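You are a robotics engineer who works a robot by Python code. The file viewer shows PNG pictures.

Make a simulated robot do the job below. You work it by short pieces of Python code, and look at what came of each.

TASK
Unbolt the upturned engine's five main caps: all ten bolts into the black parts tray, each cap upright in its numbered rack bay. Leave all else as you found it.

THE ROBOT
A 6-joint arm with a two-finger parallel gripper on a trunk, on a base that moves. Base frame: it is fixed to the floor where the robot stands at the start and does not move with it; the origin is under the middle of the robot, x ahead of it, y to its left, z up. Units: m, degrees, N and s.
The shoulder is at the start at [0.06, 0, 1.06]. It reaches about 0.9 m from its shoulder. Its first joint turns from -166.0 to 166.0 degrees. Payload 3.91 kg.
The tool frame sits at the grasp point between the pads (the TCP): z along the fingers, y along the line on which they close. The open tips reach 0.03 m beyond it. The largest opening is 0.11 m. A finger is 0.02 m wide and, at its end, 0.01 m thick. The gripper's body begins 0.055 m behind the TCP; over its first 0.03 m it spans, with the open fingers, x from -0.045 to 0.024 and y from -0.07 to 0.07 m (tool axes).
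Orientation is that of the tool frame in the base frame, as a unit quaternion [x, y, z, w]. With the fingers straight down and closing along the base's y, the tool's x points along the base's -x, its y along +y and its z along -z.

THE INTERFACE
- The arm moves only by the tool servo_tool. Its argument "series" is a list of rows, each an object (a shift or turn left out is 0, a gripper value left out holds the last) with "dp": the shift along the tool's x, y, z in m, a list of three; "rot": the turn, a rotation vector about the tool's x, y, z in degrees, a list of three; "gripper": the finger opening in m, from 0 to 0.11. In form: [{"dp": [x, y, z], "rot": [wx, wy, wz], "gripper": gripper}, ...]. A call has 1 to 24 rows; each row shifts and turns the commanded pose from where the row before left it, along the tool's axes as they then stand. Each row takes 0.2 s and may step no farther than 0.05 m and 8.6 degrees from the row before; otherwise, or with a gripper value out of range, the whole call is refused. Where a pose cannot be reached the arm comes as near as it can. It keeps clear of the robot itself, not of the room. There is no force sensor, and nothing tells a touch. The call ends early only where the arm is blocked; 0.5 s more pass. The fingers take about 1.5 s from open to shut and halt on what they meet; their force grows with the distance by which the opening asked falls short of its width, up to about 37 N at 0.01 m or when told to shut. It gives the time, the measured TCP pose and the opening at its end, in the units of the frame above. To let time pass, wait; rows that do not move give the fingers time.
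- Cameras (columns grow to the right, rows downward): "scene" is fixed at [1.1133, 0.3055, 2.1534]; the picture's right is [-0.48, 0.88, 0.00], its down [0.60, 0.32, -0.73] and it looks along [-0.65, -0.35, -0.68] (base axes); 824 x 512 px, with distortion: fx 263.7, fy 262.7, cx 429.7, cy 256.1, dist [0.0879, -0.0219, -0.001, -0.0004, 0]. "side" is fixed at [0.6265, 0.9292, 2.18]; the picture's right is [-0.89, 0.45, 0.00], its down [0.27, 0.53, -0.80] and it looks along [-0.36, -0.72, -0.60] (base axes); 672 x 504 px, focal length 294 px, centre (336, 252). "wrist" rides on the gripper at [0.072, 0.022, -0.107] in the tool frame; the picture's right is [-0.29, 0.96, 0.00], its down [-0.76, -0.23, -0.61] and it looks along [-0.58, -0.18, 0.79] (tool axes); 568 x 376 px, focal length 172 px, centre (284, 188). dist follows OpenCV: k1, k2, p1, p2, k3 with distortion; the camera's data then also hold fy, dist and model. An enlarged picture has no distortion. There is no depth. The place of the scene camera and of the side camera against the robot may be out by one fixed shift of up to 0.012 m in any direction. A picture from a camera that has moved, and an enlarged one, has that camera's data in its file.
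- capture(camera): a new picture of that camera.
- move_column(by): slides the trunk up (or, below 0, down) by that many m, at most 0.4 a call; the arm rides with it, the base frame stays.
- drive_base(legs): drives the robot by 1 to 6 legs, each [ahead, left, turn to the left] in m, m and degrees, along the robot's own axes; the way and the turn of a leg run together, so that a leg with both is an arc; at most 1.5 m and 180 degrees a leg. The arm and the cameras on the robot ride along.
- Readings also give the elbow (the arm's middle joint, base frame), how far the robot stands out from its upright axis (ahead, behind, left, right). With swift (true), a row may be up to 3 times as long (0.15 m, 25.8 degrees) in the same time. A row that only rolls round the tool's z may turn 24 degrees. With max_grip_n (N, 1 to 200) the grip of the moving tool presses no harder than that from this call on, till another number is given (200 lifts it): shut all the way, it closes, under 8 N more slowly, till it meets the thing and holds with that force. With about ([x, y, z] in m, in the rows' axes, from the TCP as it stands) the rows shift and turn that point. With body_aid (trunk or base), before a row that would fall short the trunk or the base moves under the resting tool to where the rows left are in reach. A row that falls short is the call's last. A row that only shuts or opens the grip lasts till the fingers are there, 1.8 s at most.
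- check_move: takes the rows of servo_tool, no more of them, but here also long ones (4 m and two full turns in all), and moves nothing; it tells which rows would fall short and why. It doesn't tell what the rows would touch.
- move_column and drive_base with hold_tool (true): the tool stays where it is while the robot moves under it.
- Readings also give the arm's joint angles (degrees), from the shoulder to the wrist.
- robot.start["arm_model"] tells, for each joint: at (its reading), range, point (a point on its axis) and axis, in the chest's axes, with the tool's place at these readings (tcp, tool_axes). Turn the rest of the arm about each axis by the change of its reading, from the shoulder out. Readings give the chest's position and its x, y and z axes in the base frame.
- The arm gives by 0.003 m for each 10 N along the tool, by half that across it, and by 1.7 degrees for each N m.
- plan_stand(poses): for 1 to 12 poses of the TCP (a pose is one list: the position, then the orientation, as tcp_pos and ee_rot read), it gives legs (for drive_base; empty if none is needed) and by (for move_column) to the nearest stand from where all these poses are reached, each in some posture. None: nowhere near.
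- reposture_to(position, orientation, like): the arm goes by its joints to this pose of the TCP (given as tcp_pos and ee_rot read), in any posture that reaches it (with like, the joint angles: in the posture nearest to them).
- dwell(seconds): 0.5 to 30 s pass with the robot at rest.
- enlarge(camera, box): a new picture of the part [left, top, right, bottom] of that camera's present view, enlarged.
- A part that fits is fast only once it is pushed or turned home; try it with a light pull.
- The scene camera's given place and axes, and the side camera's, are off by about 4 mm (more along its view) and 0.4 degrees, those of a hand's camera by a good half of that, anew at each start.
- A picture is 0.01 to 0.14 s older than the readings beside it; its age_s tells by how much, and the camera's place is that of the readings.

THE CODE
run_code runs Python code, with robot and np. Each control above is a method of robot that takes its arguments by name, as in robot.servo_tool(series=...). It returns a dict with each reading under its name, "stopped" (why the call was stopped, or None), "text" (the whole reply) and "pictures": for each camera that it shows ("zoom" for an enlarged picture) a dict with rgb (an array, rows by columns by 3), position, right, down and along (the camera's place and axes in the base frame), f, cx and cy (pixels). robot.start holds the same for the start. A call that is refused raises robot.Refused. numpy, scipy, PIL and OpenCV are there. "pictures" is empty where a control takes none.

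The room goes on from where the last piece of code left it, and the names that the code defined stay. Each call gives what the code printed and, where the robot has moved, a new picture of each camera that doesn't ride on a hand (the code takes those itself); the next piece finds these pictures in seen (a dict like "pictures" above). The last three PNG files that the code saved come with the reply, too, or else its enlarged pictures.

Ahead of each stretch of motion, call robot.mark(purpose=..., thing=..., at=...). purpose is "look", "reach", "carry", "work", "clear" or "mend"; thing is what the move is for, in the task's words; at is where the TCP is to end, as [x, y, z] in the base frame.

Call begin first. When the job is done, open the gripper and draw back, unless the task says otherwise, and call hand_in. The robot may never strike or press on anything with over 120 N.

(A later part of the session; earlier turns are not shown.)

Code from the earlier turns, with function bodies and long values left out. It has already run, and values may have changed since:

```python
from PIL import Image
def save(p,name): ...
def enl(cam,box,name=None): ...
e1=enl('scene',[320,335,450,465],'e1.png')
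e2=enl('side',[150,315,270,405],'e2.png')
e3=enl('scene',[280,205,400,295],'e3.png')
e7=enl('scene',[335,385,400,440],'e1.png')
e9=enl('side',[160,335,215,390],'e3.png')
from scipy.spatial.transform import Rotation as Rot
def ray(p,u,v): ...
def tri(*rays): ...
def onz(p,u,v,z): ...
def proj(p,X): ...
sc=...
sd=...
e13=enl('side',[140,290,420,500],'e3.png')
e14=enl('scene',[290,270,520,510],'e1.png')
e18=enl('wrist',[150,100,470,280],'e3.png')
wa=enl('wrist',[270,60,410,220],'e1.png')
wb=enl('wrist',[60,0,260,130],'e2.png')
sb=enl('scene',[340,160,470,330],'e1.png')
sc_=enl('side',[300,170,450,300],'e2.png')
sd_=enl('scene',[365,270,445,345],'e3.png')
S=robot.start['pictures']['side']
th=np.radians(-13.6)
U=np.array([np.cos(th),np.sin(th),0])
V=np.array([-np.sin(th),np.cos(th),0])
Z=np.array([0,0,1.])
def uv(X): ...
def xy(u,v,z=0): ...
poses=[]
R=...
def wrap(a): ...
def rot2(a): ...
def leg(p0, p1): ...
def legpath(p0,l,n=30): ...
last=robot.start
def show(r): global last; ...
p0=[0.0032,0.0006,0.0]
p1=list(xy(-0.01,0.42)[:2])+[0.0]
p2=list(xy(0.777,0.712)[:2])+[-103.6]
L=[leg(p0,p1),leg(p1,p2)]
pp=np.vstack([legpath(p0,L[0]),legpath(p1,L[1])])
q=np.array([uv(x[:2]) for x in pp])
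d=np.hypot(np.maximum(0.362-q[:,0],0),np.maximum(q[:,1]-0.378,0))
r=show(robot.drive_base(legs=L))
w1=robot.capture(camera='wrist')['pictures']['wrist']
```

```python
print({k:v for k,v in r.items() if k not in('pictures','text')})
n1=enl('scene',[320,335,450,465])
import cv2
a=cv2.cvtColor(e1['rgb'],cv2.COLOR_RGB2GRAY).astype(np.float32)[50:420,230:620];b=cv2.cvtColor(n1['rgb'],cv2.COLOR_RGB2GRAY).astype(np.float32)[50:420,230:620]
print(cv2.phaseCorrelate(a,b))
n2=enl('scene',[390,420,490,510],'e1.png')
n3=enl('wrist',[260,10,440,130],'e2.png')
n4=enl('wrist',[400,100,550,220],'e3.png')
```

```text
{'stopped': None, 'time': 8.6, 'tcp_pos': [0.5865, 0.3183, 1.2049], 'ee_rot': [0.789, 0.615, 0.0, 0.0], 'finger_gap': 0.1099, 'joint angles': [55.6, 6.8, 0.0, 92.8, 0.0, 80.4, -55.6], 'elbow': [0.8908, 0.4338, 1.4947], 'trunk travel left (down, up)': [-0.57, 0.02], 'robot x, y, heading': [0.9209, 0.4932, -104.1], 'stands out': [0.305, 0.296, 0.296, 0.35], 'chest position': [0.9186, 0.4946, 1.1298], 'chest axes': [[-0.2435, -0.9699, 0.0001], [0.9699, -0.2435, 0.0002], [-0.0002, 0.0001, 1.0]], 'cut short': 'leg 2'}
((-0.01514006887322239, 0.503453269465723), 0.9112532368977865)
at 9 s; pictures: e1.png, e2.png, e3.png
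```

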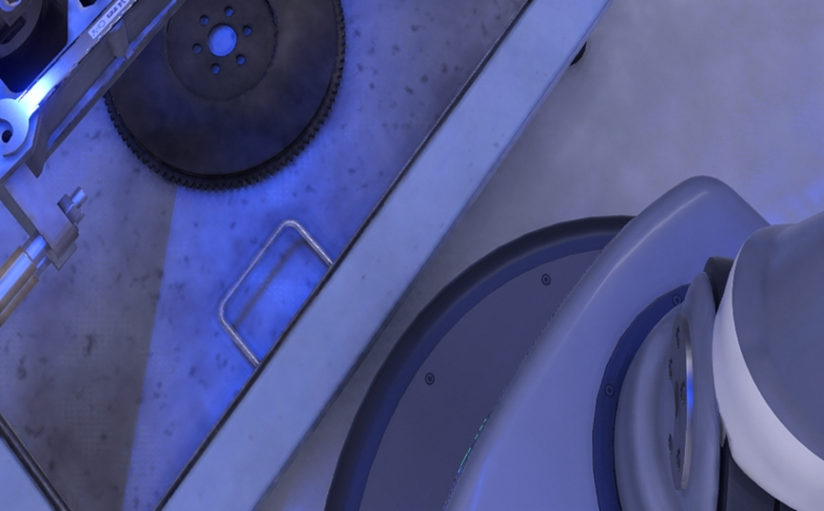

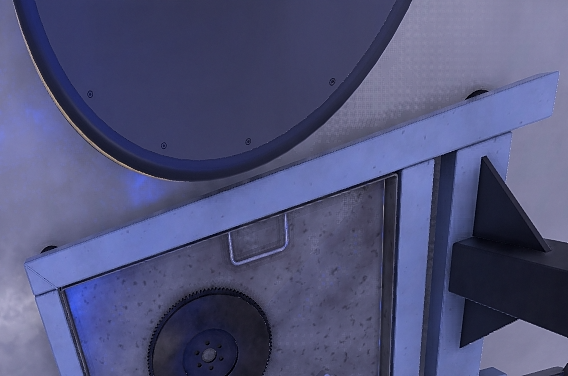

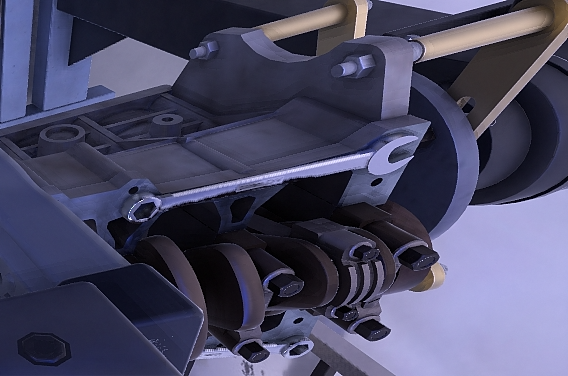

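```python
from scipy.spatial.transform import Slerp
def Rpsi(psi,lean=0):
    a=np.radians(psi);x=np.cos(a)*U+np.sin(a)*V;z=-Z;y=np.cross(z,x)
    return np.stack([x,y,z],1)@Rot.from_euler('y',lean,degrees=True).as_matrix()
def meas(r=None):
    r=r or last
    return np.array(r['tcp_pos']),Rot.from_quat(r['ee_rot']).as_matrix()
def psi_of(R): 
    return np.degrees(np.arctan2(R[:,0]@V,R[:,0]@U))
cmd={}
def sync():
    cmd['p'],cmd['R']=meas()
sync()
cmd['R']=Rpsi(psi_of(cmd['R'])) if abs(cmd['R'][2,2]+1)<1e-6 else cmd['R']
def rows_from(poses):
    # poses: list of (p,R,g)
    p,R=cmd['p'],cmd['R'];rows=[]
    for P,Q,g in poses:
        row={'dp':[float(x) for x in R.T@(P-p)],'rot':[float(x) for x in Rot.from_matrix(R.T@Q).as_rotvec(degrees=True)]}
        if g is not None: row['gripper']=float(g)
        rows.append(row);p,R=P,Q
    return rows
LOG=[]
def run(poses,quiet=False,**kw):
    global last
    for i in range(0,len(poses),24):
        ch=poses[i:i+24]
        r=robot.servo_tool(series=rows_from(ch),**kw)
        cmd['p'],cmd['R']=ch[-1][0].copy(),ch[-1][1].copy()
        last=r
        p,R=meas(r)
        e=(p-cmd['p'])*1000;er=Rot.from_matrix(cmd['R'].T@R).as_rotvec(degrees=True)
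        LOG.append((r['time'],cmd['p'].copy(),cmd['R'].copy(),p,R,r['finger_gap']))
        extra={k:v for k,v in r.items() if k not in ('stopped','text','time','tcp_pos','ee_rot','finger_gap','joint angles','elbow','trunk travel left (down, up)','robot x, y, heading','stands out','chest position','chest axes','pictures')}
        if not quiet or r['stopped'] or extra:
            print('t',r['time'],'uv',uv(p),'psi %.1f'%psi_of(R),'err uvz mm',uv(e).round(1),'rot',er.round(2),'gap',r['finger_gap'],'J',r['joint angles'],'cz',r['chest position'][2],r['stopped'] or '',extra or '')
        if r['stopped']: raise RuntimeError(r['text'])
    return r
def path(wps,vmax=0.045,wmax=8.3,ease=True,blend=0.0):
    # wps: list of (p, psi_or_R, gripper); polyline with rounded corners, sampled in rows
    P=[cmd['p']];Rs=[cmd['R']];G=[None]
    dense=[(cmd['p'],cmd['R'],0)]
    for k,(p,q,g) in enumerate(wps):
        p0,R0=P[-1],Rs[-1]
        if q is None: rv=np.zeros(3)
        elif np.ndim(q)==0: rv=np.radians(q)*Z   # yaw change in degrees about world z
        else: rv=Rot.from_matrix(q@R0.T).as_rotvec()
        n=max(2,int(200*max(np.linalg.norm(p-p0)/vmax,np.degrees(np.linalg.norm(rv))/wmax)/5)+1)
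        for s in np.linspace(0,1,n)[1:]:
            dense.append((p0+s*(p-p0),Rot.from_rotvec(rv*s).as_matrix()@R0,k))
        P.append(p);Rs.append(dense[-1][1])
    DP=np.array([d[0] for d in dense])
    if blend>0:
        m=max(1,int(blend*40));pad=np.vstack([2*DP[0]-DP[m:0:-1],DP,2*DP[-1]-DP[-2:-m-2:-1]]) if len(DP)>m+1 else None
        if pad is not None:
            DP=np.stack([np.convolve(pad[:,i],np.ones(2*m+1)/(2*m+1),'valid') for i in range(3)],1)
    c=[0]
    for i in range(1,len(dense)):
        c.append(c[-1]+max(np.linalg.norm(DP[i]-DP[i-1])/vmax,np.degrees(Rot.from_matrix(dense[i][1]@dense[i-1][1].T).magnitude())/wmax,1e-9))
    c=np.array(c);T=c[-1]
    if ease and T>1.2:
        n=int(np.ceil(T+0.9));w=np.ones(n);w[0]=0.6;w[-1]=0.5
    else:
        n=max(1,int(np.ceil(T)));w=np.ones(n)
    s=np.cumsum(w)/w.sum()*T
    sl=Slerp(c,Rot.from_matrix([d[1] for d in dense]))
    out=[]
    for x in s:
        x=min(x,T);i=min(np.searchsorted(c,x),len(c)-1)
        out.append((np.array([np.interp(x,c,DP[:,j]) for j in range(3)]),sl(x).as_matrix(),wps[dense[i][2]][2]))
    out[-1]=(wps[-1][0].copy(),Rs[-1],wps[-1][2])
    return out
def go(wps,quiet=False,vmax=0.045,wmax=8.3,blend=0.0,ease=True,**kw):
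    return run(path(wps,vmax,wmax,ease,blend),quiet,**kw)
def grip(g,**kw):
    return run([(cmd['p'],cmd['R'],g)],**kw)
def cap(): return robot.capture(camera='wrist')['pictures']['wrist']
def zoom_at(w,X,k=6.0,cam='wrist'):
    u,v=proj(w,X) if len(X)==3 else X
    H,W=w['rgb'].shape[:2];hw,hh=W/k/2,H/k/2
    if not(0<=u<W and 0<=v<H): return None
    u=np.clip(u,hw,W-hw);v=np.clip(v,hh,H-hh)
    return enl(cam,[float(u-hw),float(v-hh),float(u+hw),float(v+hh)])
def sheet(ims,name,cols=2):
    ims=[i['rgb'] if isinstance(i,dict) else i for i in ims if i is not None]
    h=max(i.shape[0] for i in ims);w=max(i.shape[1] for i in ims);rws=(len(ims)+cols-1)//cols
    S=np.zeros((h*rws,w*cols,3),np.uint8)
    for n,i in enumerate(ims): S[n//cols*h:n//cols*h+i.shape[0],n%cols*w:n%cols*w+i.shape[1]]=i
    Image.fromarray(S).save(name)
B={k:tri(ray(*sc[k]),ray(*sd[k]))[0] for k in sc}
robot.mark(purpose='reach',thing='14 mm spanner on the engine',at=list(xy(0.867,0.213,1.04)))
go([(xy(0.68,0.30,1.15),Rpsi(140),0.04)])
w2=cap();save(w2,'e1.png')
print({k:v for k,v in w2.items() if k!='rgb'})
```

```text
t 10.5 uv [0.6786 0.3017 1.1484] psi 139.7 err uvz mm [-1.4  1.7 -1.6] rot [ 0.2 -0.1  0.3] gap 0.0406 J [15.7, 11.2, 0.0, 98.1, -0.1, 70.5, -65.9] cz 1.1298  {"joints allow a turn about the tool's z of": [230.0, -100.0]}
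{'position': array([0.7068, 0.2048, 1.2541]), 'right': array([ 0.9439,  0.3303, -0.0041]), 'down': array([ 0.2647, -0.7489,  0.6075]), 'along': array([ 0.1976, -0.5744, -0.7943]), 'f': 171.6, 'cx': 284.0, 'cy': 188.0, 'age_s': 0.049}
at 10 s; pictures: scene, side, e1.png
```

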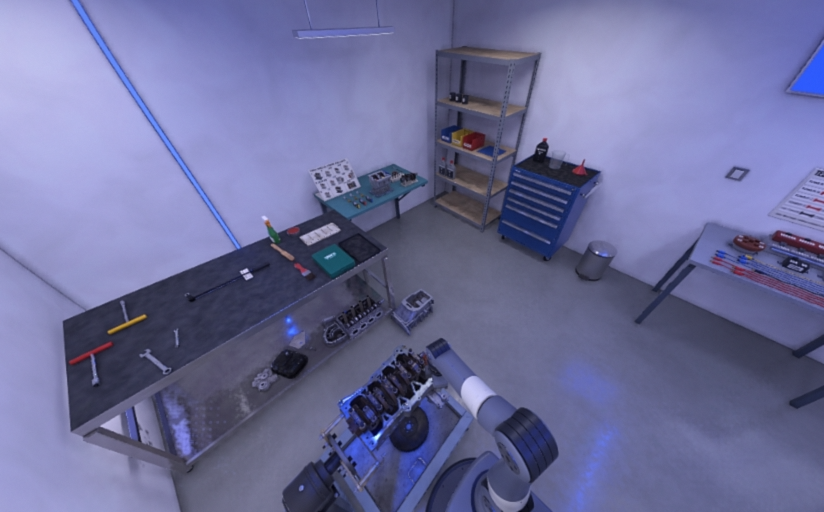

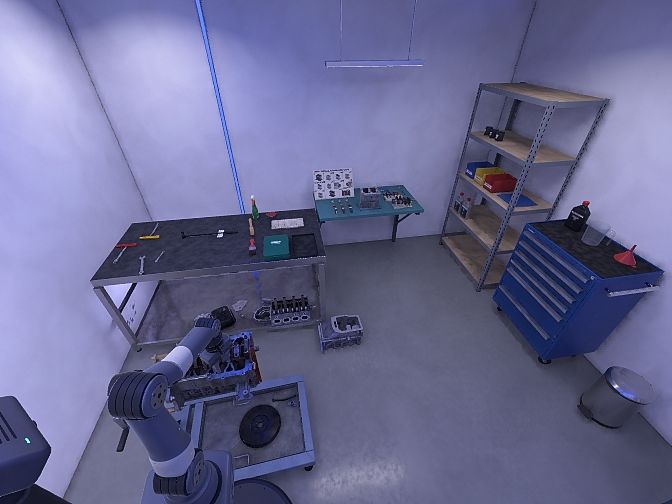

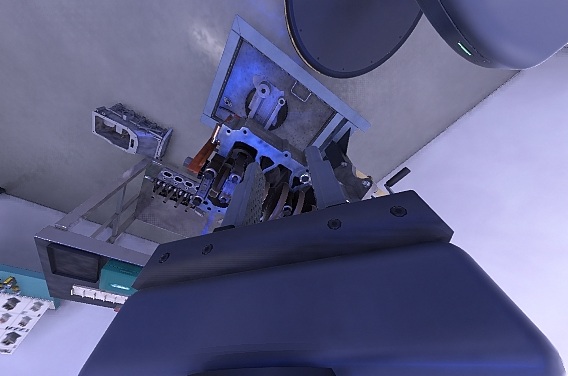

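```python
import time
t0=time.time()
def mosaic(w,box,k=6):
    # stitched k-times enlarged wrist picture over box, as one pinhole picture
    H,W=w['rgb'].shape[:2];tw,thh=W/k,H/k
    x0,y0,x1,y1=box
    nx=int(np.ceil((x1-x0)/(tw-2)));ny=int(np.ceil((y1-y0)/(thh-2)))
    F=w['f']*k
    out=np.zeros((int((y1-y0)*k),int((x1-x0)*k),3),np.uint8)
    cx=(w['cx']-x0)*k;cy=(w['cy']-y0)*k
    for j in range(ny):
        for i in range(nx):
            l=min(x0+i*(tw-2),W-tw);t=min(y0+j*(thh-2),H-thh)
            p=enl('wrist',[l,t,l+tw,t+thh])
            s=F/p['f']
            M=np.array([[s,0,cx-s*p['cx']+0.5*(s-1)],[0,s,cy-s*p['cy']+0.5*(s-1)]])
            im=cv2.warpAffine(p['rgb'],M,out.shape[1::-1],flags=cv2.INTER_CUBIC)
            m=cv2.warpAffine(np.ones(p['rgb'].shape[:2],np.uint8)*255,M,out.shape[1::-1],flags=cv2.INTER_LINEAR)
            m=cv2.erode(m,np.ones((3,3),np.uint8))>250
            out[m]=im[m]
    q=dict(w);q.update(rgb=out,f=F,cx=cx,cy=cy)
    return q
m2=mosaic(w2,[170,110,350,230]);save(m2,'e1.png')
print(time.time()-t0)
p=zoom_at(w2,B['1b']);print({k:v for k,v in p.items() if k!='rgb'})
for k in B: print(k,proj(m2,B[k]).round())
```

```text
2.3878910541534424
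{'position': array([0.7068, 0.2048, 1.2541]), 'right': array([ 0.9439,  0.3303, -0.0041]), 'down': array([ 0.2647, -0.7489,  0.6075]), 'along': array([ 0.1976, -0.5744, -0.7943]), 'f': 1029.1, 'cx': 732.9, 'cy': 279.2, 'age_s': 0.049}
5a [908. 840.]
5b [1027.  753.]
4a [755. 775.]
4b [871. 680.]
3b [688. 591.]
3a [583. 703.]
2a [388. 622.]
2b [479. 494.]
1a [164. 531.]
1b [235. 377.]
at 10 s; pictures: e1.png
```

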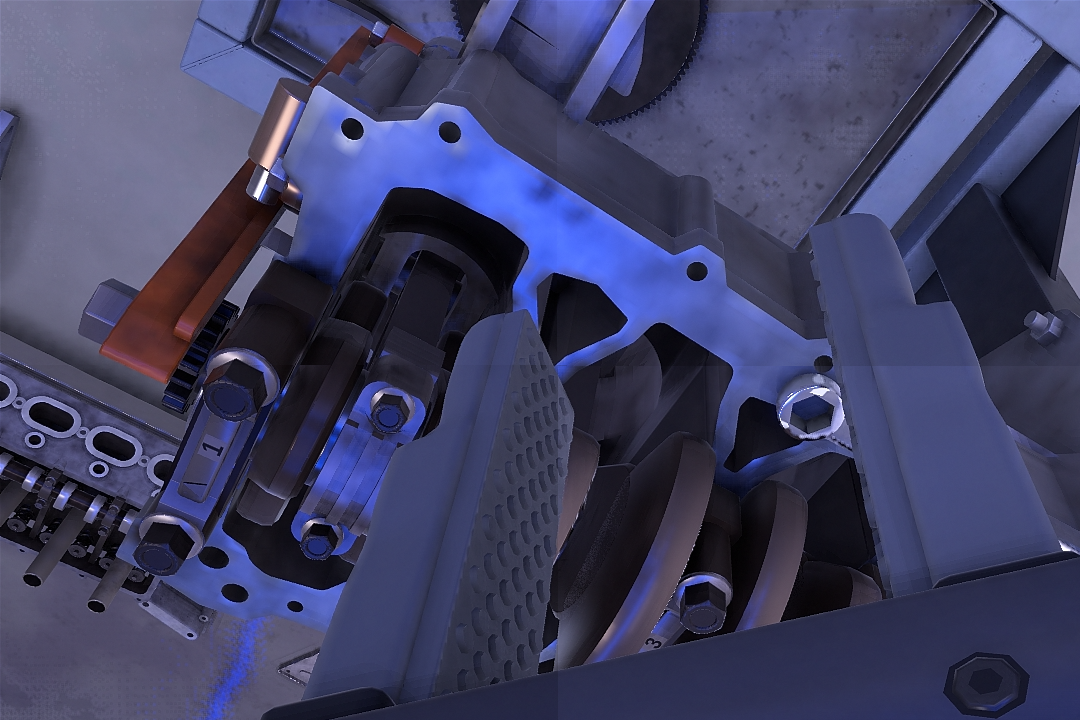

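```python
go([(xy(0.862,0.213,1.05),Rpsi(180),0.04)])
w3=cap();m3=mosaic(w3,[140,0,400,235]);save(m3,'e1.png')
for k in B: print(k,proj(m3,B[k]).round())
```

```text
t 12.7 uv [0.8636 0.2129 1.049 ] psi -180.0 err uvz mm [ 1.6 -0.1 -1. ] rot [ 0.24  0.09 -0.05] gap 0.0406 J [-12.1, 31.0, 0.0, 90.9, -0.2, 57.9, -78.4] cz 1.13  {"joints allow a turn about the tool's z of": [250.0, -90.0]}
5a [ 416. 1343.]
5b [ 706. 1281.]
4a [ 186. 1064.]
4b [534. 971.]
3b [242. 440.]
3a [-191.  609.]
2a [-906. -254.]
2b [-369. -661.]
1a [-2876. -2607.]
1b [-2373. -4312.]
at 13 s; pictures: scene, side, e1.png
```

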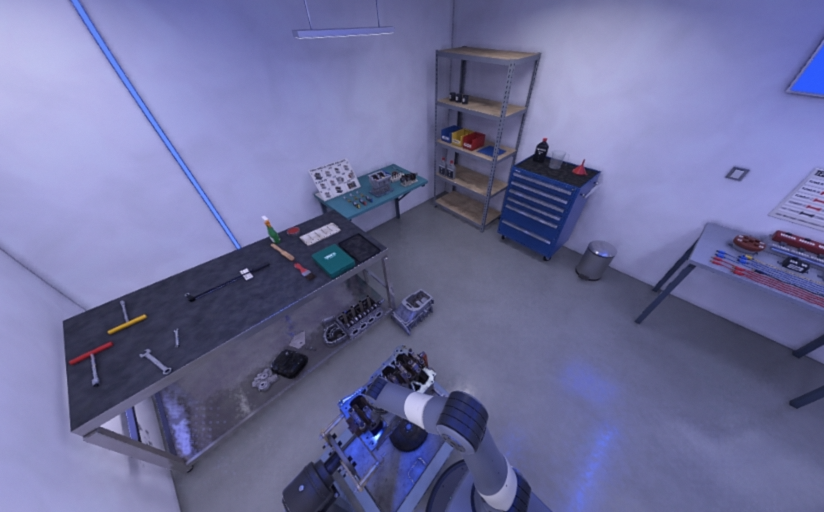

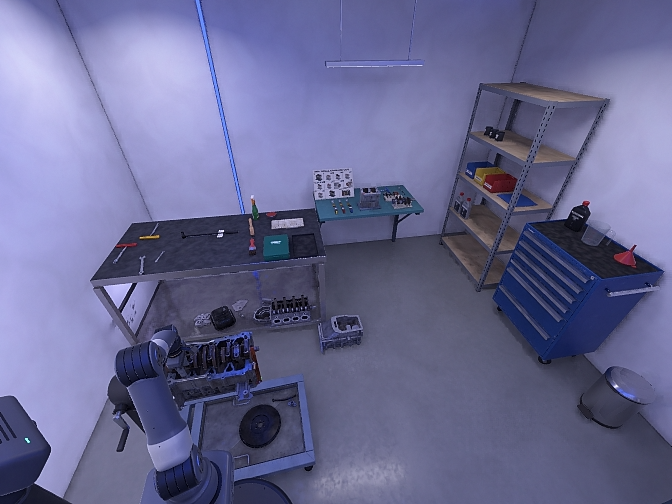

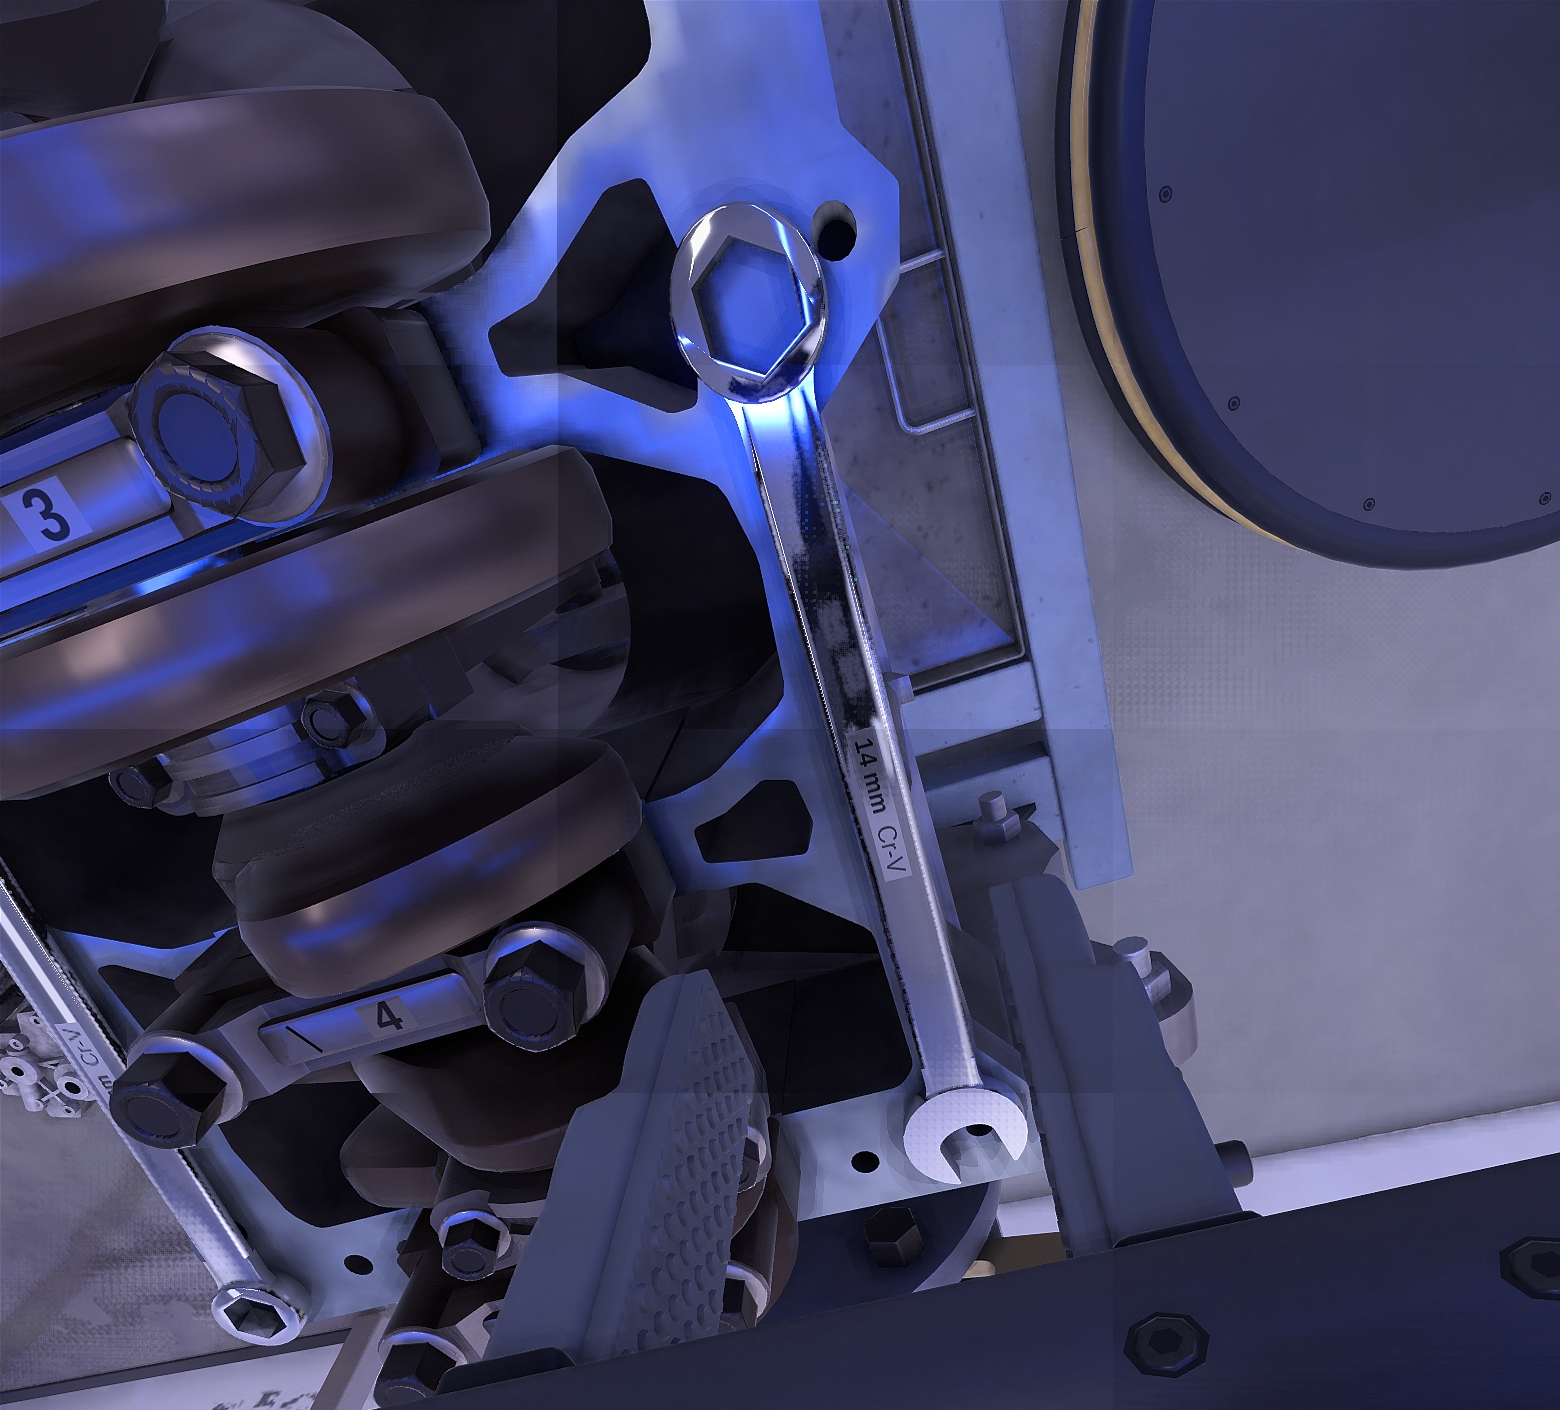

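```python
def T(*obs):
    x,e=tri(*[ray(*o) for o in obs]);return uv(x),e
print('hole',T((m2,823,363),(m3,834,231)))
print('ring',T((m2,810,407),(m3,748,302)))
print('3b',T((m2,703,615),(m3,196,434)))
print('ring w1',T((n4,143,209),(m3,748,302)))
print('jaw hole w1',T((n4,377,182),(m3,864,1161)))
print('4b w1',T((n4,288,288),(m3,524,1011)))
print('4a w1',T((n4,256,356),(m3,155,1112)))
print('side/3b',T((e2,330,233),(m3,196,434)),'scene/3b',T((e7,666,49),(m3,196,434)))
for z in [0.985,0.99,0.995]:
    print(z,[np.linalg.norm(onz(m3,524,1011,z)-onz(m3,155,1112,z)),np.linalg.norm(onz(m3,524,1011,z)-onz(m3,196,434,z)),np.linalg.norm(onz(m2,232,399,z)-onz(m2,157,557,z))])
def top(p,c,z,hw=0.02,hh=None,res=0.0001,psi=0):
    # top view on plane z around uv point c; columns along psi direction, rows against its left
    hh=hh or hw
    nx,ny=int(round(2*hw/res)),int(round(2*hh/res))
    a=np.radians(psi);ex=np.cos(a)*U+np.sin(a)*V;ey=np.cross(Z,ex)
    gx,gy=np.meshgrid((np.arange(nx)+.5)*res-hw,hh-(np.arange(ny)+.5)*res)
    X=xy(c[0],c[1],z)+gx[...,None]*ex+gy[...,None]*ey
    q=(proj(p,X)-0.5).astype(np.float32)
    return cv2.remap(p['rgb'],q[...,0],q[...,1],cv2.INTER_CUBIC)
Image.fromarray(top(m3,(0.865,0.213),0.942,0.11,0.03,0.00015)).save('e1.png')
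```

```text
hole (array([0.7778, 0.2337, 0.9521]), [0.0012, 0.0012])
ring (array([0.7823, 0.2191, 0.9576]), [0.0015, 0.0015])
3b (array([0.7775, 0.1582, 1.0112]), [0.0018, 0.0018])
ring w1 (array([0.783 , 0.2197, 0.96  ]), [0.0021, 0.0021])
jaw hole w1 (array([0.9541, 0.185 , 0.9484]), [0.0013, 0.0013])
4b w1 (array([0.8616, 0.1544, 1.0061]), [0.002, 0.002])
4a w1 (array([0.8587, 0.0852, 1.0101]), [0.0019, 0.0019])
side/3b (array([0.7751, 0.1468, 0.9927]), [0.0004, 0.0004]) scene/3b (array([0.7809, 0.1614, 1.0159]), [0.0042, 0.0042])
0.985 [np.float64(0.08476736298665855), np.float64(0.0958214652951094), np.float64(0.08037071903161393)]
0.99 [np.float64(0.08228151656476239), np.float64(0.09301145165009153), np.float64(0.07887739463489125)]
0.995 [np.float64(0.07979567014286627), np.float64(0.09020143800507366), np.float64(0.07738407023816865)]
at 13 s; pictures: e1.png
```

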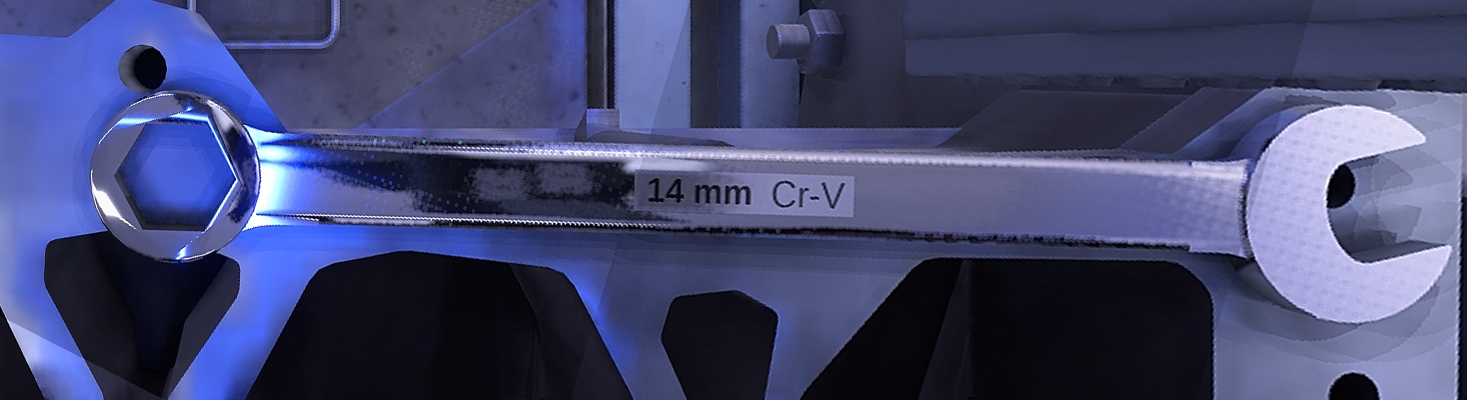

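```python
def tool_cam(p,r=None):
    tp,tR=meas(r);q=dict(p)
    q['position']=tR.T@(np.array(p['position'])-tp)
    for k in('right','down','along'): q[k]=tR.T@np.array(p[k])
    return q
def gam(im,g=0.6,s=1):
    im=(255*(im/255.)**g).astype(np.uint8)
    return cv2.resize(im,None,fx=s,fy=s,interpolation=cv2.INTER_CUBIC) if s!=1 else im
tc=tool_cam(m3);print({k:v for k,v in tc.items() if k!='rgb'})
def drawf(p,tc,gap,s=2):
    im=gam(p['rgb'],0.7,s).copy()
    for sy in(-1,1):
        P=[[0.01,sy*gap/2,-0.03],[0.01,sy*gap/2,0.03],[-0.01,sy*gap/2,0.03],[-0.01,sy*gap/2,-0.03]]
        P2=[[0.01,sy*gap/2,0.03],[0.01,sy*(gap/2+0.01),0.03],[0.01,sy*(gap/2+0.01),0.01]]
        for PP in(P,P2):
            cv2.polylines(im,[np.round((proj(tc,PP)*s-0.5)*16).astype(np.int32)],False,(0,255,0),1,cv2.LINE_AA,4)
    return im
im=drawf(m3,tc,0.0406);Image.fromarray(im[1700:2600,1050:2450]).save('e1.png')
im=drawf(wa,tool_cam(wa,robot.start),0.1099,4);Image.fromarray(im[600:1300,1100:1900]).save('e2.png')
im=drawf(e18,tool_cam(e18,robot.start),0.1099,5);Image.fromarray(im[700:1400,200:900]).save('e3.png')
```

```text
{'position': array([ 0.0724,  0.0207, -0.1065]), 'right': array([-0.2889,  0.9574, -0.0002]), 'down': array([-0.7612, -0.2298, -0.6065]), 'along': array([-0.5806, -0.1751,  0.7951]), 'f': 1029.6, 'cx': 864.0, 'cy': 1128.0, 'age_s': 0.04}
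at 13 s; pictures: e1.png, e2.png, e3.png
```

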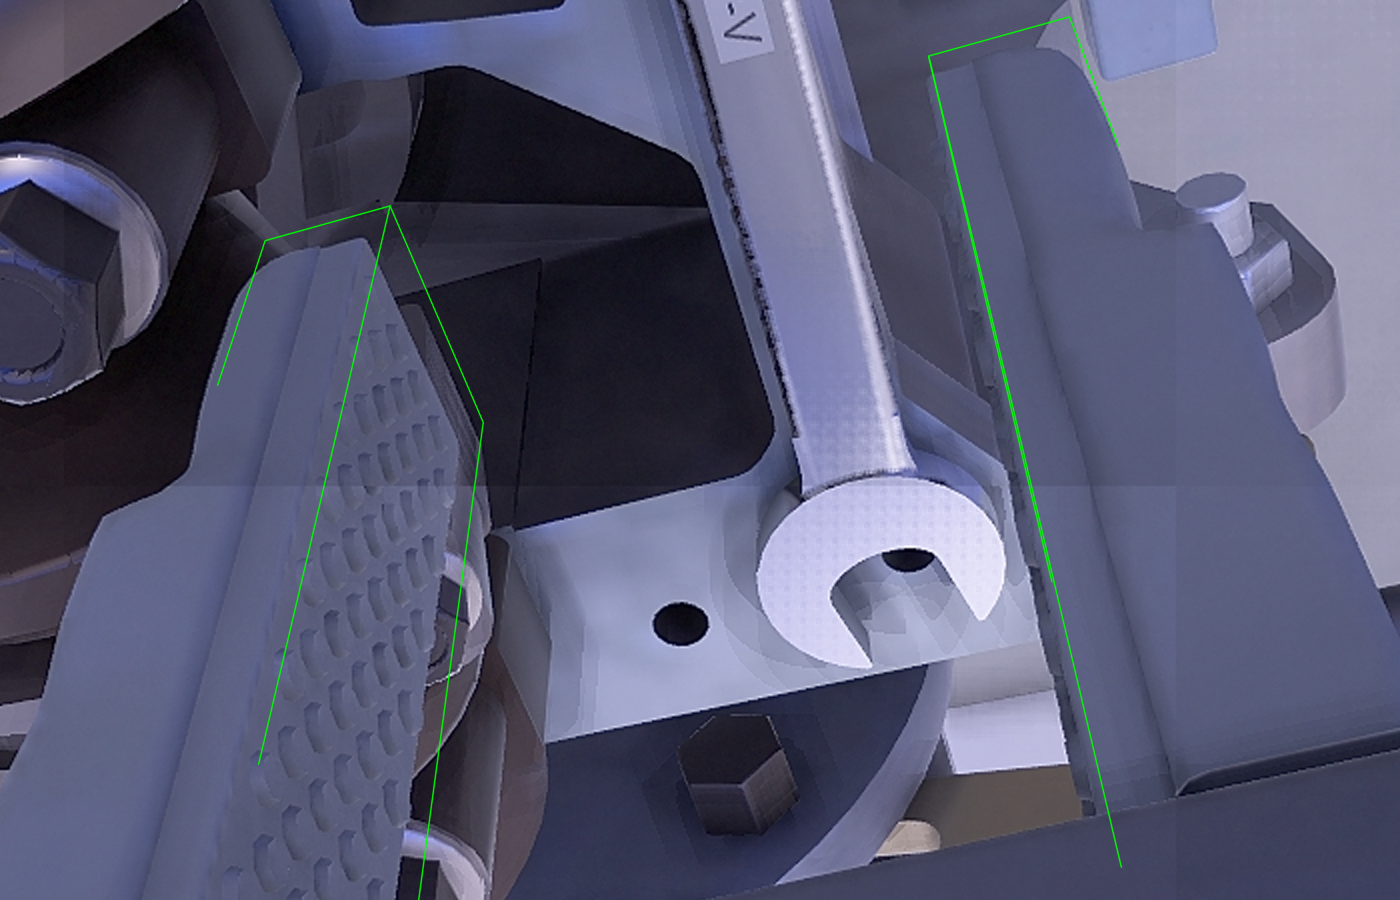

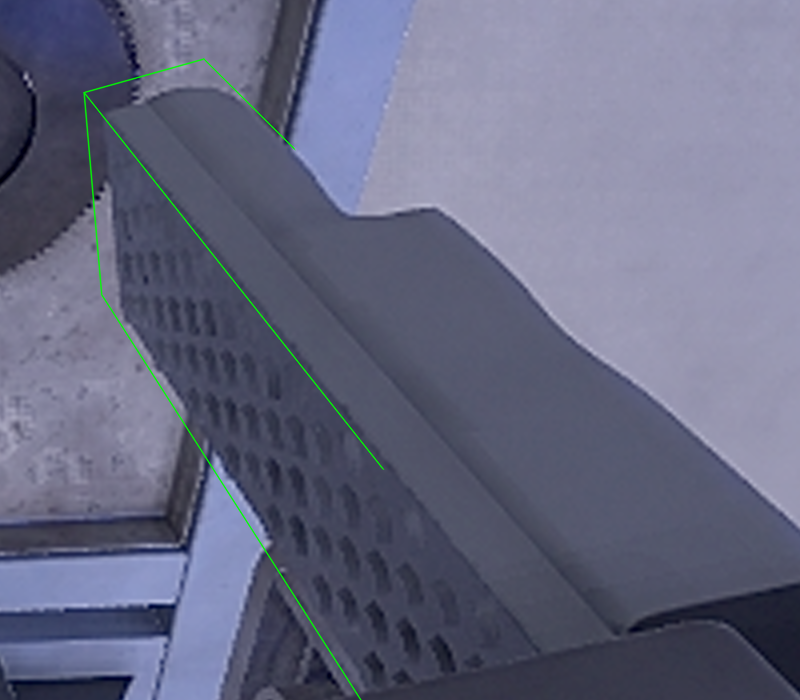

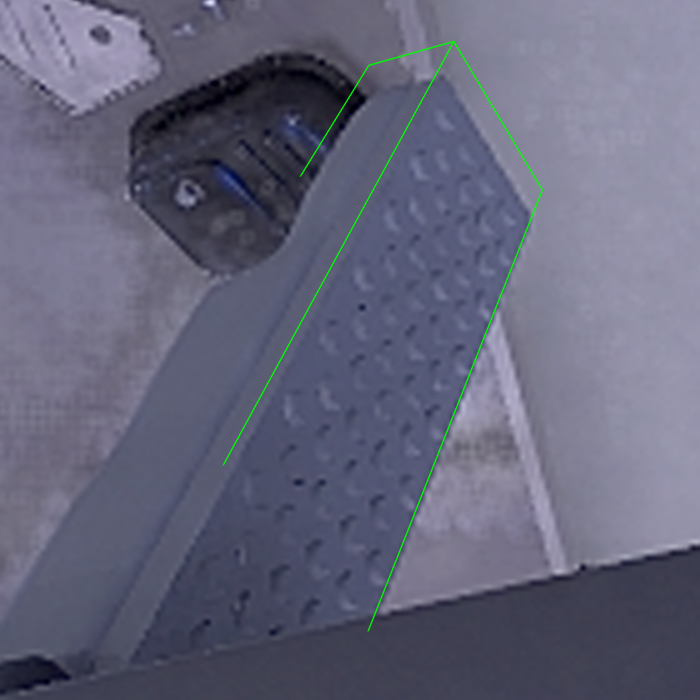

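```python
def cap():
    global last
    r=robot.capture(camera='wrist');last=r
    return r['pictures']['wrist']
w=cap();print(last['text'])
p,R=meas();print('err',uv(p-cmd['p'])*1000,Rot.from_matrix(cmd['R'].T@R).as_rotvec(degrees=True))
tc=tool_cam(m3);print({k:v for k,v in tc.items() if k!='rgb'})
tce=tool_cam(e18,robot.start);tca=tool_cam(wa,robot.start)
for k in('position','right','down','along'): tc[k]=tce[k]
dg=(0.1099-0.0406)/2
o,d=ray(tce,129,155.6);print('left',*tri(ray(tc,706,969.5),(o+np.array([0,dg,0]),d)))
o,d=ray(tca,302,178.75);print('right',*tri(ray(tc,990,887.5),(o-np.array([0,dg,0]),d)))
o,d=ray(tce,(200+533)/5,(700+213)/5);print('left back',*tri(ray(tc,(1050+456)/2,(1700+436)/2),(o+np.array([0,dg,0]),d)))
```

```text
taken
Traceback (most recent call last):
  File "code20", line 6, in <module>
    p,R=meas();print('err',uv(p-cmd['p'])*1000,Rot.from_matrix(cmd['R'].T@R).as_rotvec(degrees=True))
        ~~~~^^
  File "code15", line 7, in meas
    return np.array(r['tcp_pos']),Rot.from_quat(r['ee_rot']).as_matrix()
                    ~^^^^^^^^^^^
KeyError: 'tcp_pos'
at 13 s; pictures: none, as the robot has not moved
```

```python
print(last.keys())
def cap(): return robot.capture(camera='wrist')['pictures']['wrist']
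tce=tool_cam(e18,robot.start);tca=tool_cam(wa,robot.start)
print({k:v for k,v in tce.items() if k!='rgb'})
def camR(p):
    M=np.stack([p['right'],p['down'],p['along']],1);u_,s_,vt=np.linalg.svd(M);return u_@vt
MC_p=np.array(tce['position']);MC_R=camR(tce)
def pose_of(p):
    R=camR(p)@MC_R.T;return np.array(p['position'])-R@MC_p,R
def perr(w):
    p,R=pose_of(w);return (uv(p-cmd['p'])*1000).round(2),Rot.from_matrix(cmd['R'].T@R).as_rotvec(degrees=True).round(2)
print(perr(cap()),perr(w3),'w2',uv(pose_of(w2)[0]),'w1',uv(pose_of(w1)[0]))
def tcam(p):
    q=dict(p);q.update(position=MC_p,right=MC_R[:,0],down=MC_R[:,1],along=MC_R[:,2]);return q
tc=tcam(m3)
dg=(0.1099-0.0406)/2
o,d=ray(tce,129,155.6);print('left',*tri(ray(tc,706,969.5),(o+np.array([0,dg,0]),d)))
o,d=ray(tca,302,178.75);print('right',*tri(ray(tc,990,887.5),(o-np.array([0,dg,0]),d)))
o,d=ray(tce,(200+533)/5,(700+213)/5);print('left back',*tri(ray(tc,(1050+456)/2,(1700+436)/2),(o+np.array([0,dg,0]),d)))
```

```text
dict_keys(['stopped', 'text', 'taken', 'pictures'])
{'position': array([ 0.0717,  0.0219, -0.1072]), 'right': array([-0.2894,  0.9572,  0.0003]), 'down': array([-0.7604, -0.2297, -0.6075]), 'along': array([-0.5814, -0.176 ,  0.7944]), 'f': 304.5, 'cx': 237.8, 'cy': 184.4, 'age_s': 0.051}
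(array([ 0.81, -1.13, -1.81]), array([ 0.2 ,  0.15, -0.07])) (array([ 0.81, -1.13, -1.81]), array([ 0.2 ,  0.15, -0.07])) w2 [0.679  0.302  1.1469] w1 [0.4952 0.4484 1.2042]
left [ 0.008  -0.0216  0.027 ] [0.0002, 0.0002]
right [0.0092 0.0212 0.0262] [0.0, 0.0]
left back [-0.0108 -0.0213  0.0277] [0.0003, 0.0003]
at 13 s; pictures: none, as the robot has not moved
```

```python
def gridim(im,res,hw,hh=None,step=0.002):
    im=im.copy();hh=hh or hw;h,w=im.shape[:2]
    for x in np.arange(-int(hw/step),int(hw/step)+1)*step:
        c=int(round(w/2+x/res));cv2.line(im,(c,0),(c,12 if abs(x)>1e-9 else 30),(255,255,0),1)
    for y in np.arange(-int(hh/step),int(hh/step)+1)*step:
        c=int(round(h/2+y/res));cv2.line(im,(0,c),(12 if abs(y)>1e-9 else 30,c),(255,255,0),1)
    return im
ims=[]
zt=1.007
for p,a in [(m3,(196,434)),(m3,(524,1011)),(m3,(155,1112)),(m2,(232,399)),(m2,(157,557)),(m2,(703,615))]:
    c=uv(onz(p,*a,zt));print(c)
    ims.append(gridim(gam(top(p,c,zt,0.015,res=0.00006),0.5),0.00006,0.015))
sheet(ims,'e1.png',3)
```

```text
[0.7764 0.1541 1.007 ]
[0.8598 0.1534 1.007 ]
[0.8598 0.0796 1.007 ]
[0.6179 0.156  1.007 ]
[0.617  0.0822 1.007 ]
[0.7801 0.1568 1.007 ]
at 13 s; pictures: e1.png
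```

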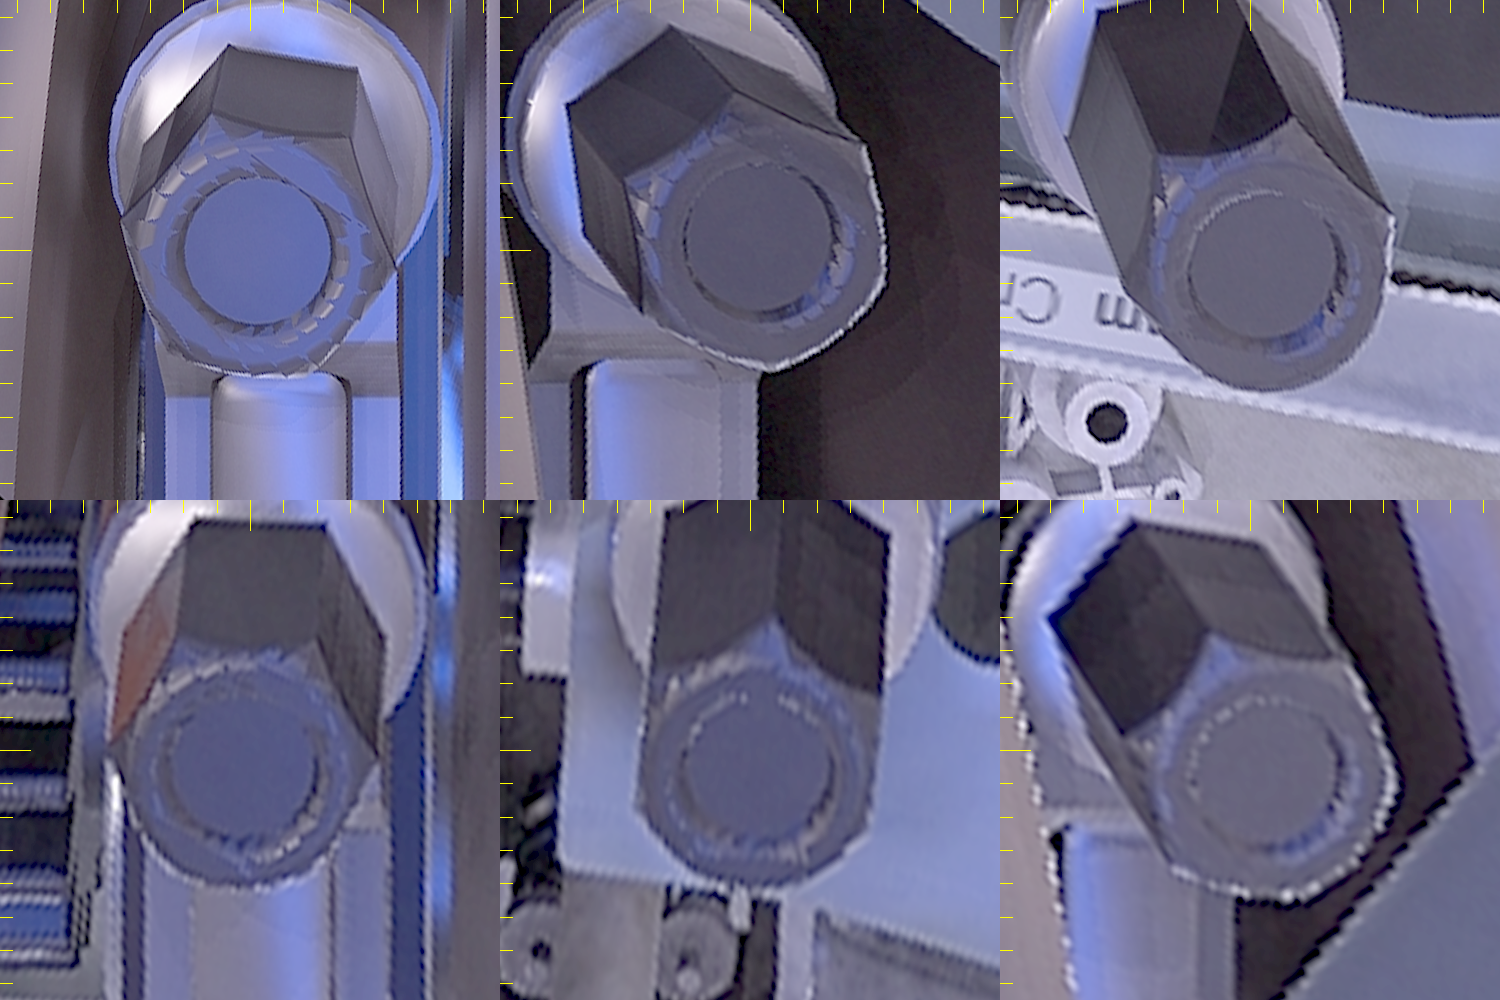

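```python
def run(poses,quiet=False,**kw):
    global last
    for i in range(0,len(poses),24):
        ch=poses[i:i+24]
        r=robot.servo_tool(series=rows_from(ch),**kw)
        cmd['p'],cmd['R']=ch[-1][0].copy(),ch[-1][1].copy()
        last=r
        p,R=meas(r)
        e=(p-cmd['p'])*1000;er=Rot.from_matrix(cmd['R'].T@R).as_rotvec(degrees=True)
        LOG.append((r['time'],cmd['p'].copy(),cmd['R'].copy(),p,R,r['finger_gap']))
        extra={k:v for k,v in r.items() if k not in ('stopped','text','time','tcp_pos','ee_rot','finger_gap','joint angles','elbow','trunk travel left (down, up)','robot x, y, heading','stands out','chest position','chest axes','pictures') and not k.startswith('joints allow')}
        if not quiet or r['stopped'] or extra:
            print('t',r['time'],'uv',uv(p),'psi %.1f'%psi_of(R),'err',uv(e).round(1),'rot',er.round(2),'gap',r['finger_gap'],'J',r['joint angles'],'cz',r['chest position'][2],r['stopped'] or '',extra or '')
        if r['stopped']: raise RuntimeError(r['text'])
    return r
go([(xy(0.8652,0.2169,1.01),Rpsi(178.4),0.024),(xy(0.8652,0.2169,0.9865),None,0.024)],vmax=0.015)
w4=cap();print(perr(w4));m4=mosaic(w4,[170,0,380,220]);save(m4,'e1.png')
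```

```text
t 14.2 uv [0.8653 0.2171 0.9859] psi 178.4 err [ 0.1  0.2 -0.6] rot [-0.18  0.37 -0.03] gap 0.0246 J [-12.5, 37.4, 0.0, 94.3, -0.3, 48.4, -76.2] cz 1.13  
(array([-0.89, -1.08, -1.01]), array([-0.08,  0.3 ,  0.03]))
at 14 s; pictures: scene, side, e1.png
```

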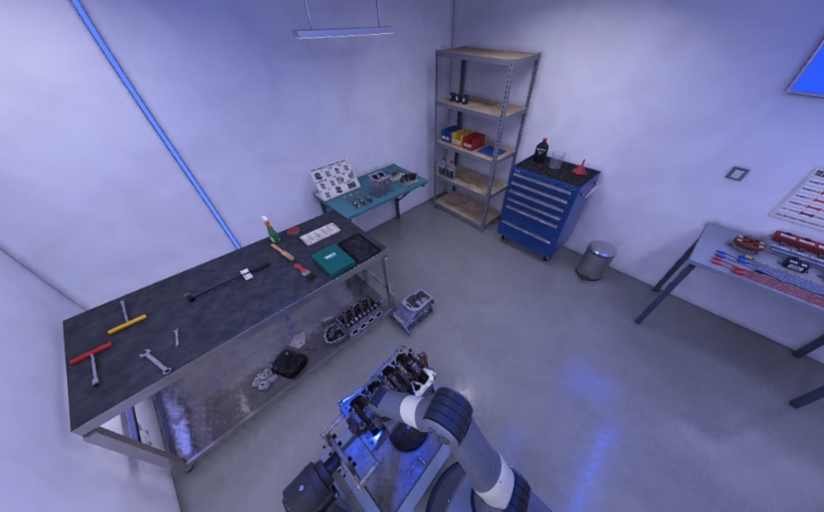

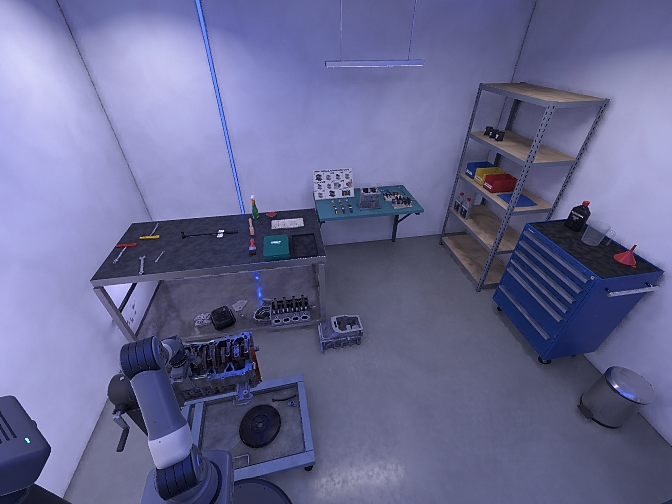

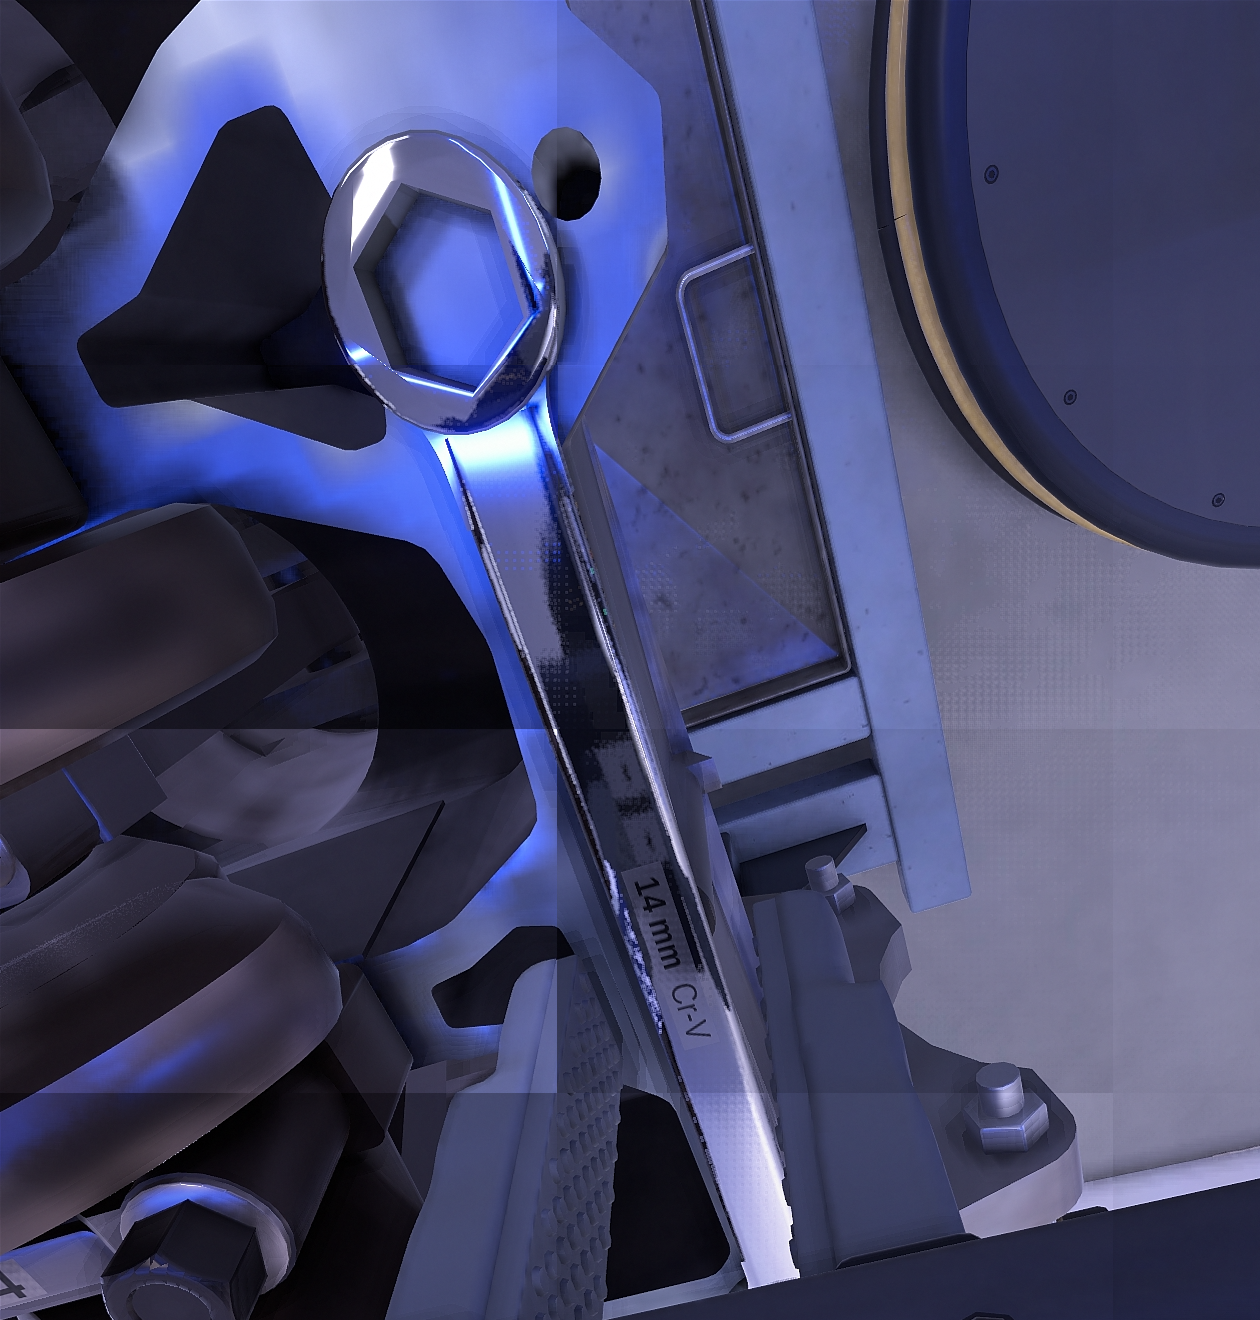

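```python
def simfit(a,b,mask=None):
    A=cv2.cvtColor(a,cv2.COLOR_RGB2GRAY).astype(np.float32);Bm=cv2.cvtColor(b,cv2.COLOR_RGB2GRAY).astype(np.float32)
    M=np.eye(2,3,dtype=np.float32)
    for s in(31,15,5):
        cc,M=cv2.findTransformECC(A,Bm,M,cv2.MOTION_AFFINE,(3,200,1e-6),mask,s)
    return cc,M
a=top(m3,(0.805,0.21),0.9555,0.04,0.032,0.00012);b=top(m4,(0.805,0.21),0.9555,0.04,0.032,0.00012)
sheet([a,b],'e1.png')
for z in(0.95,0.9555,0.96):
    pts3=[(834,231),(489,337),(641,179),(678,412),(783,697),(720,480)];pts4=[(567,174),(78,345),(271,106),(352,450),(536,815),(420,542)]
    P3=np.array([onz(m3,*q,z)[:2] for q in pts3]);P4=np.array([onz(m4,*q,z)[:2] for q in pts4])
    print(z,np.linalg.norm(P4-P4.mean(0))/np.linalg.norm(P3-P3.mean(0)),(P4-P3).mean(0)*1000)
print(m3['position'],m4['position'])
c=uv(onz(m4,158,1308,1.011));print(c)
m4b=mosaic(w4,[150,170,250,250])
Image.fromarray(gridim(gam(top(m4b,c,1.011,0.015,res=0.00004),0.5),0.00004,0.015)).save('e2.png')
```

```text
0.95 1.002807676035257 [-0.8053 -0.4774]
0.9555 0.9907823932115215 [-0.5423  0.0619]
0.96 0.9804402585533029 [-0.3272  0.5032]
[0.8242 0.0414 1.1555] [0.8279 0.0462 1.0931]
[0.8582 0.1542 1.011 ]
at 14 s; pictures: e1.png, e2.png
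```

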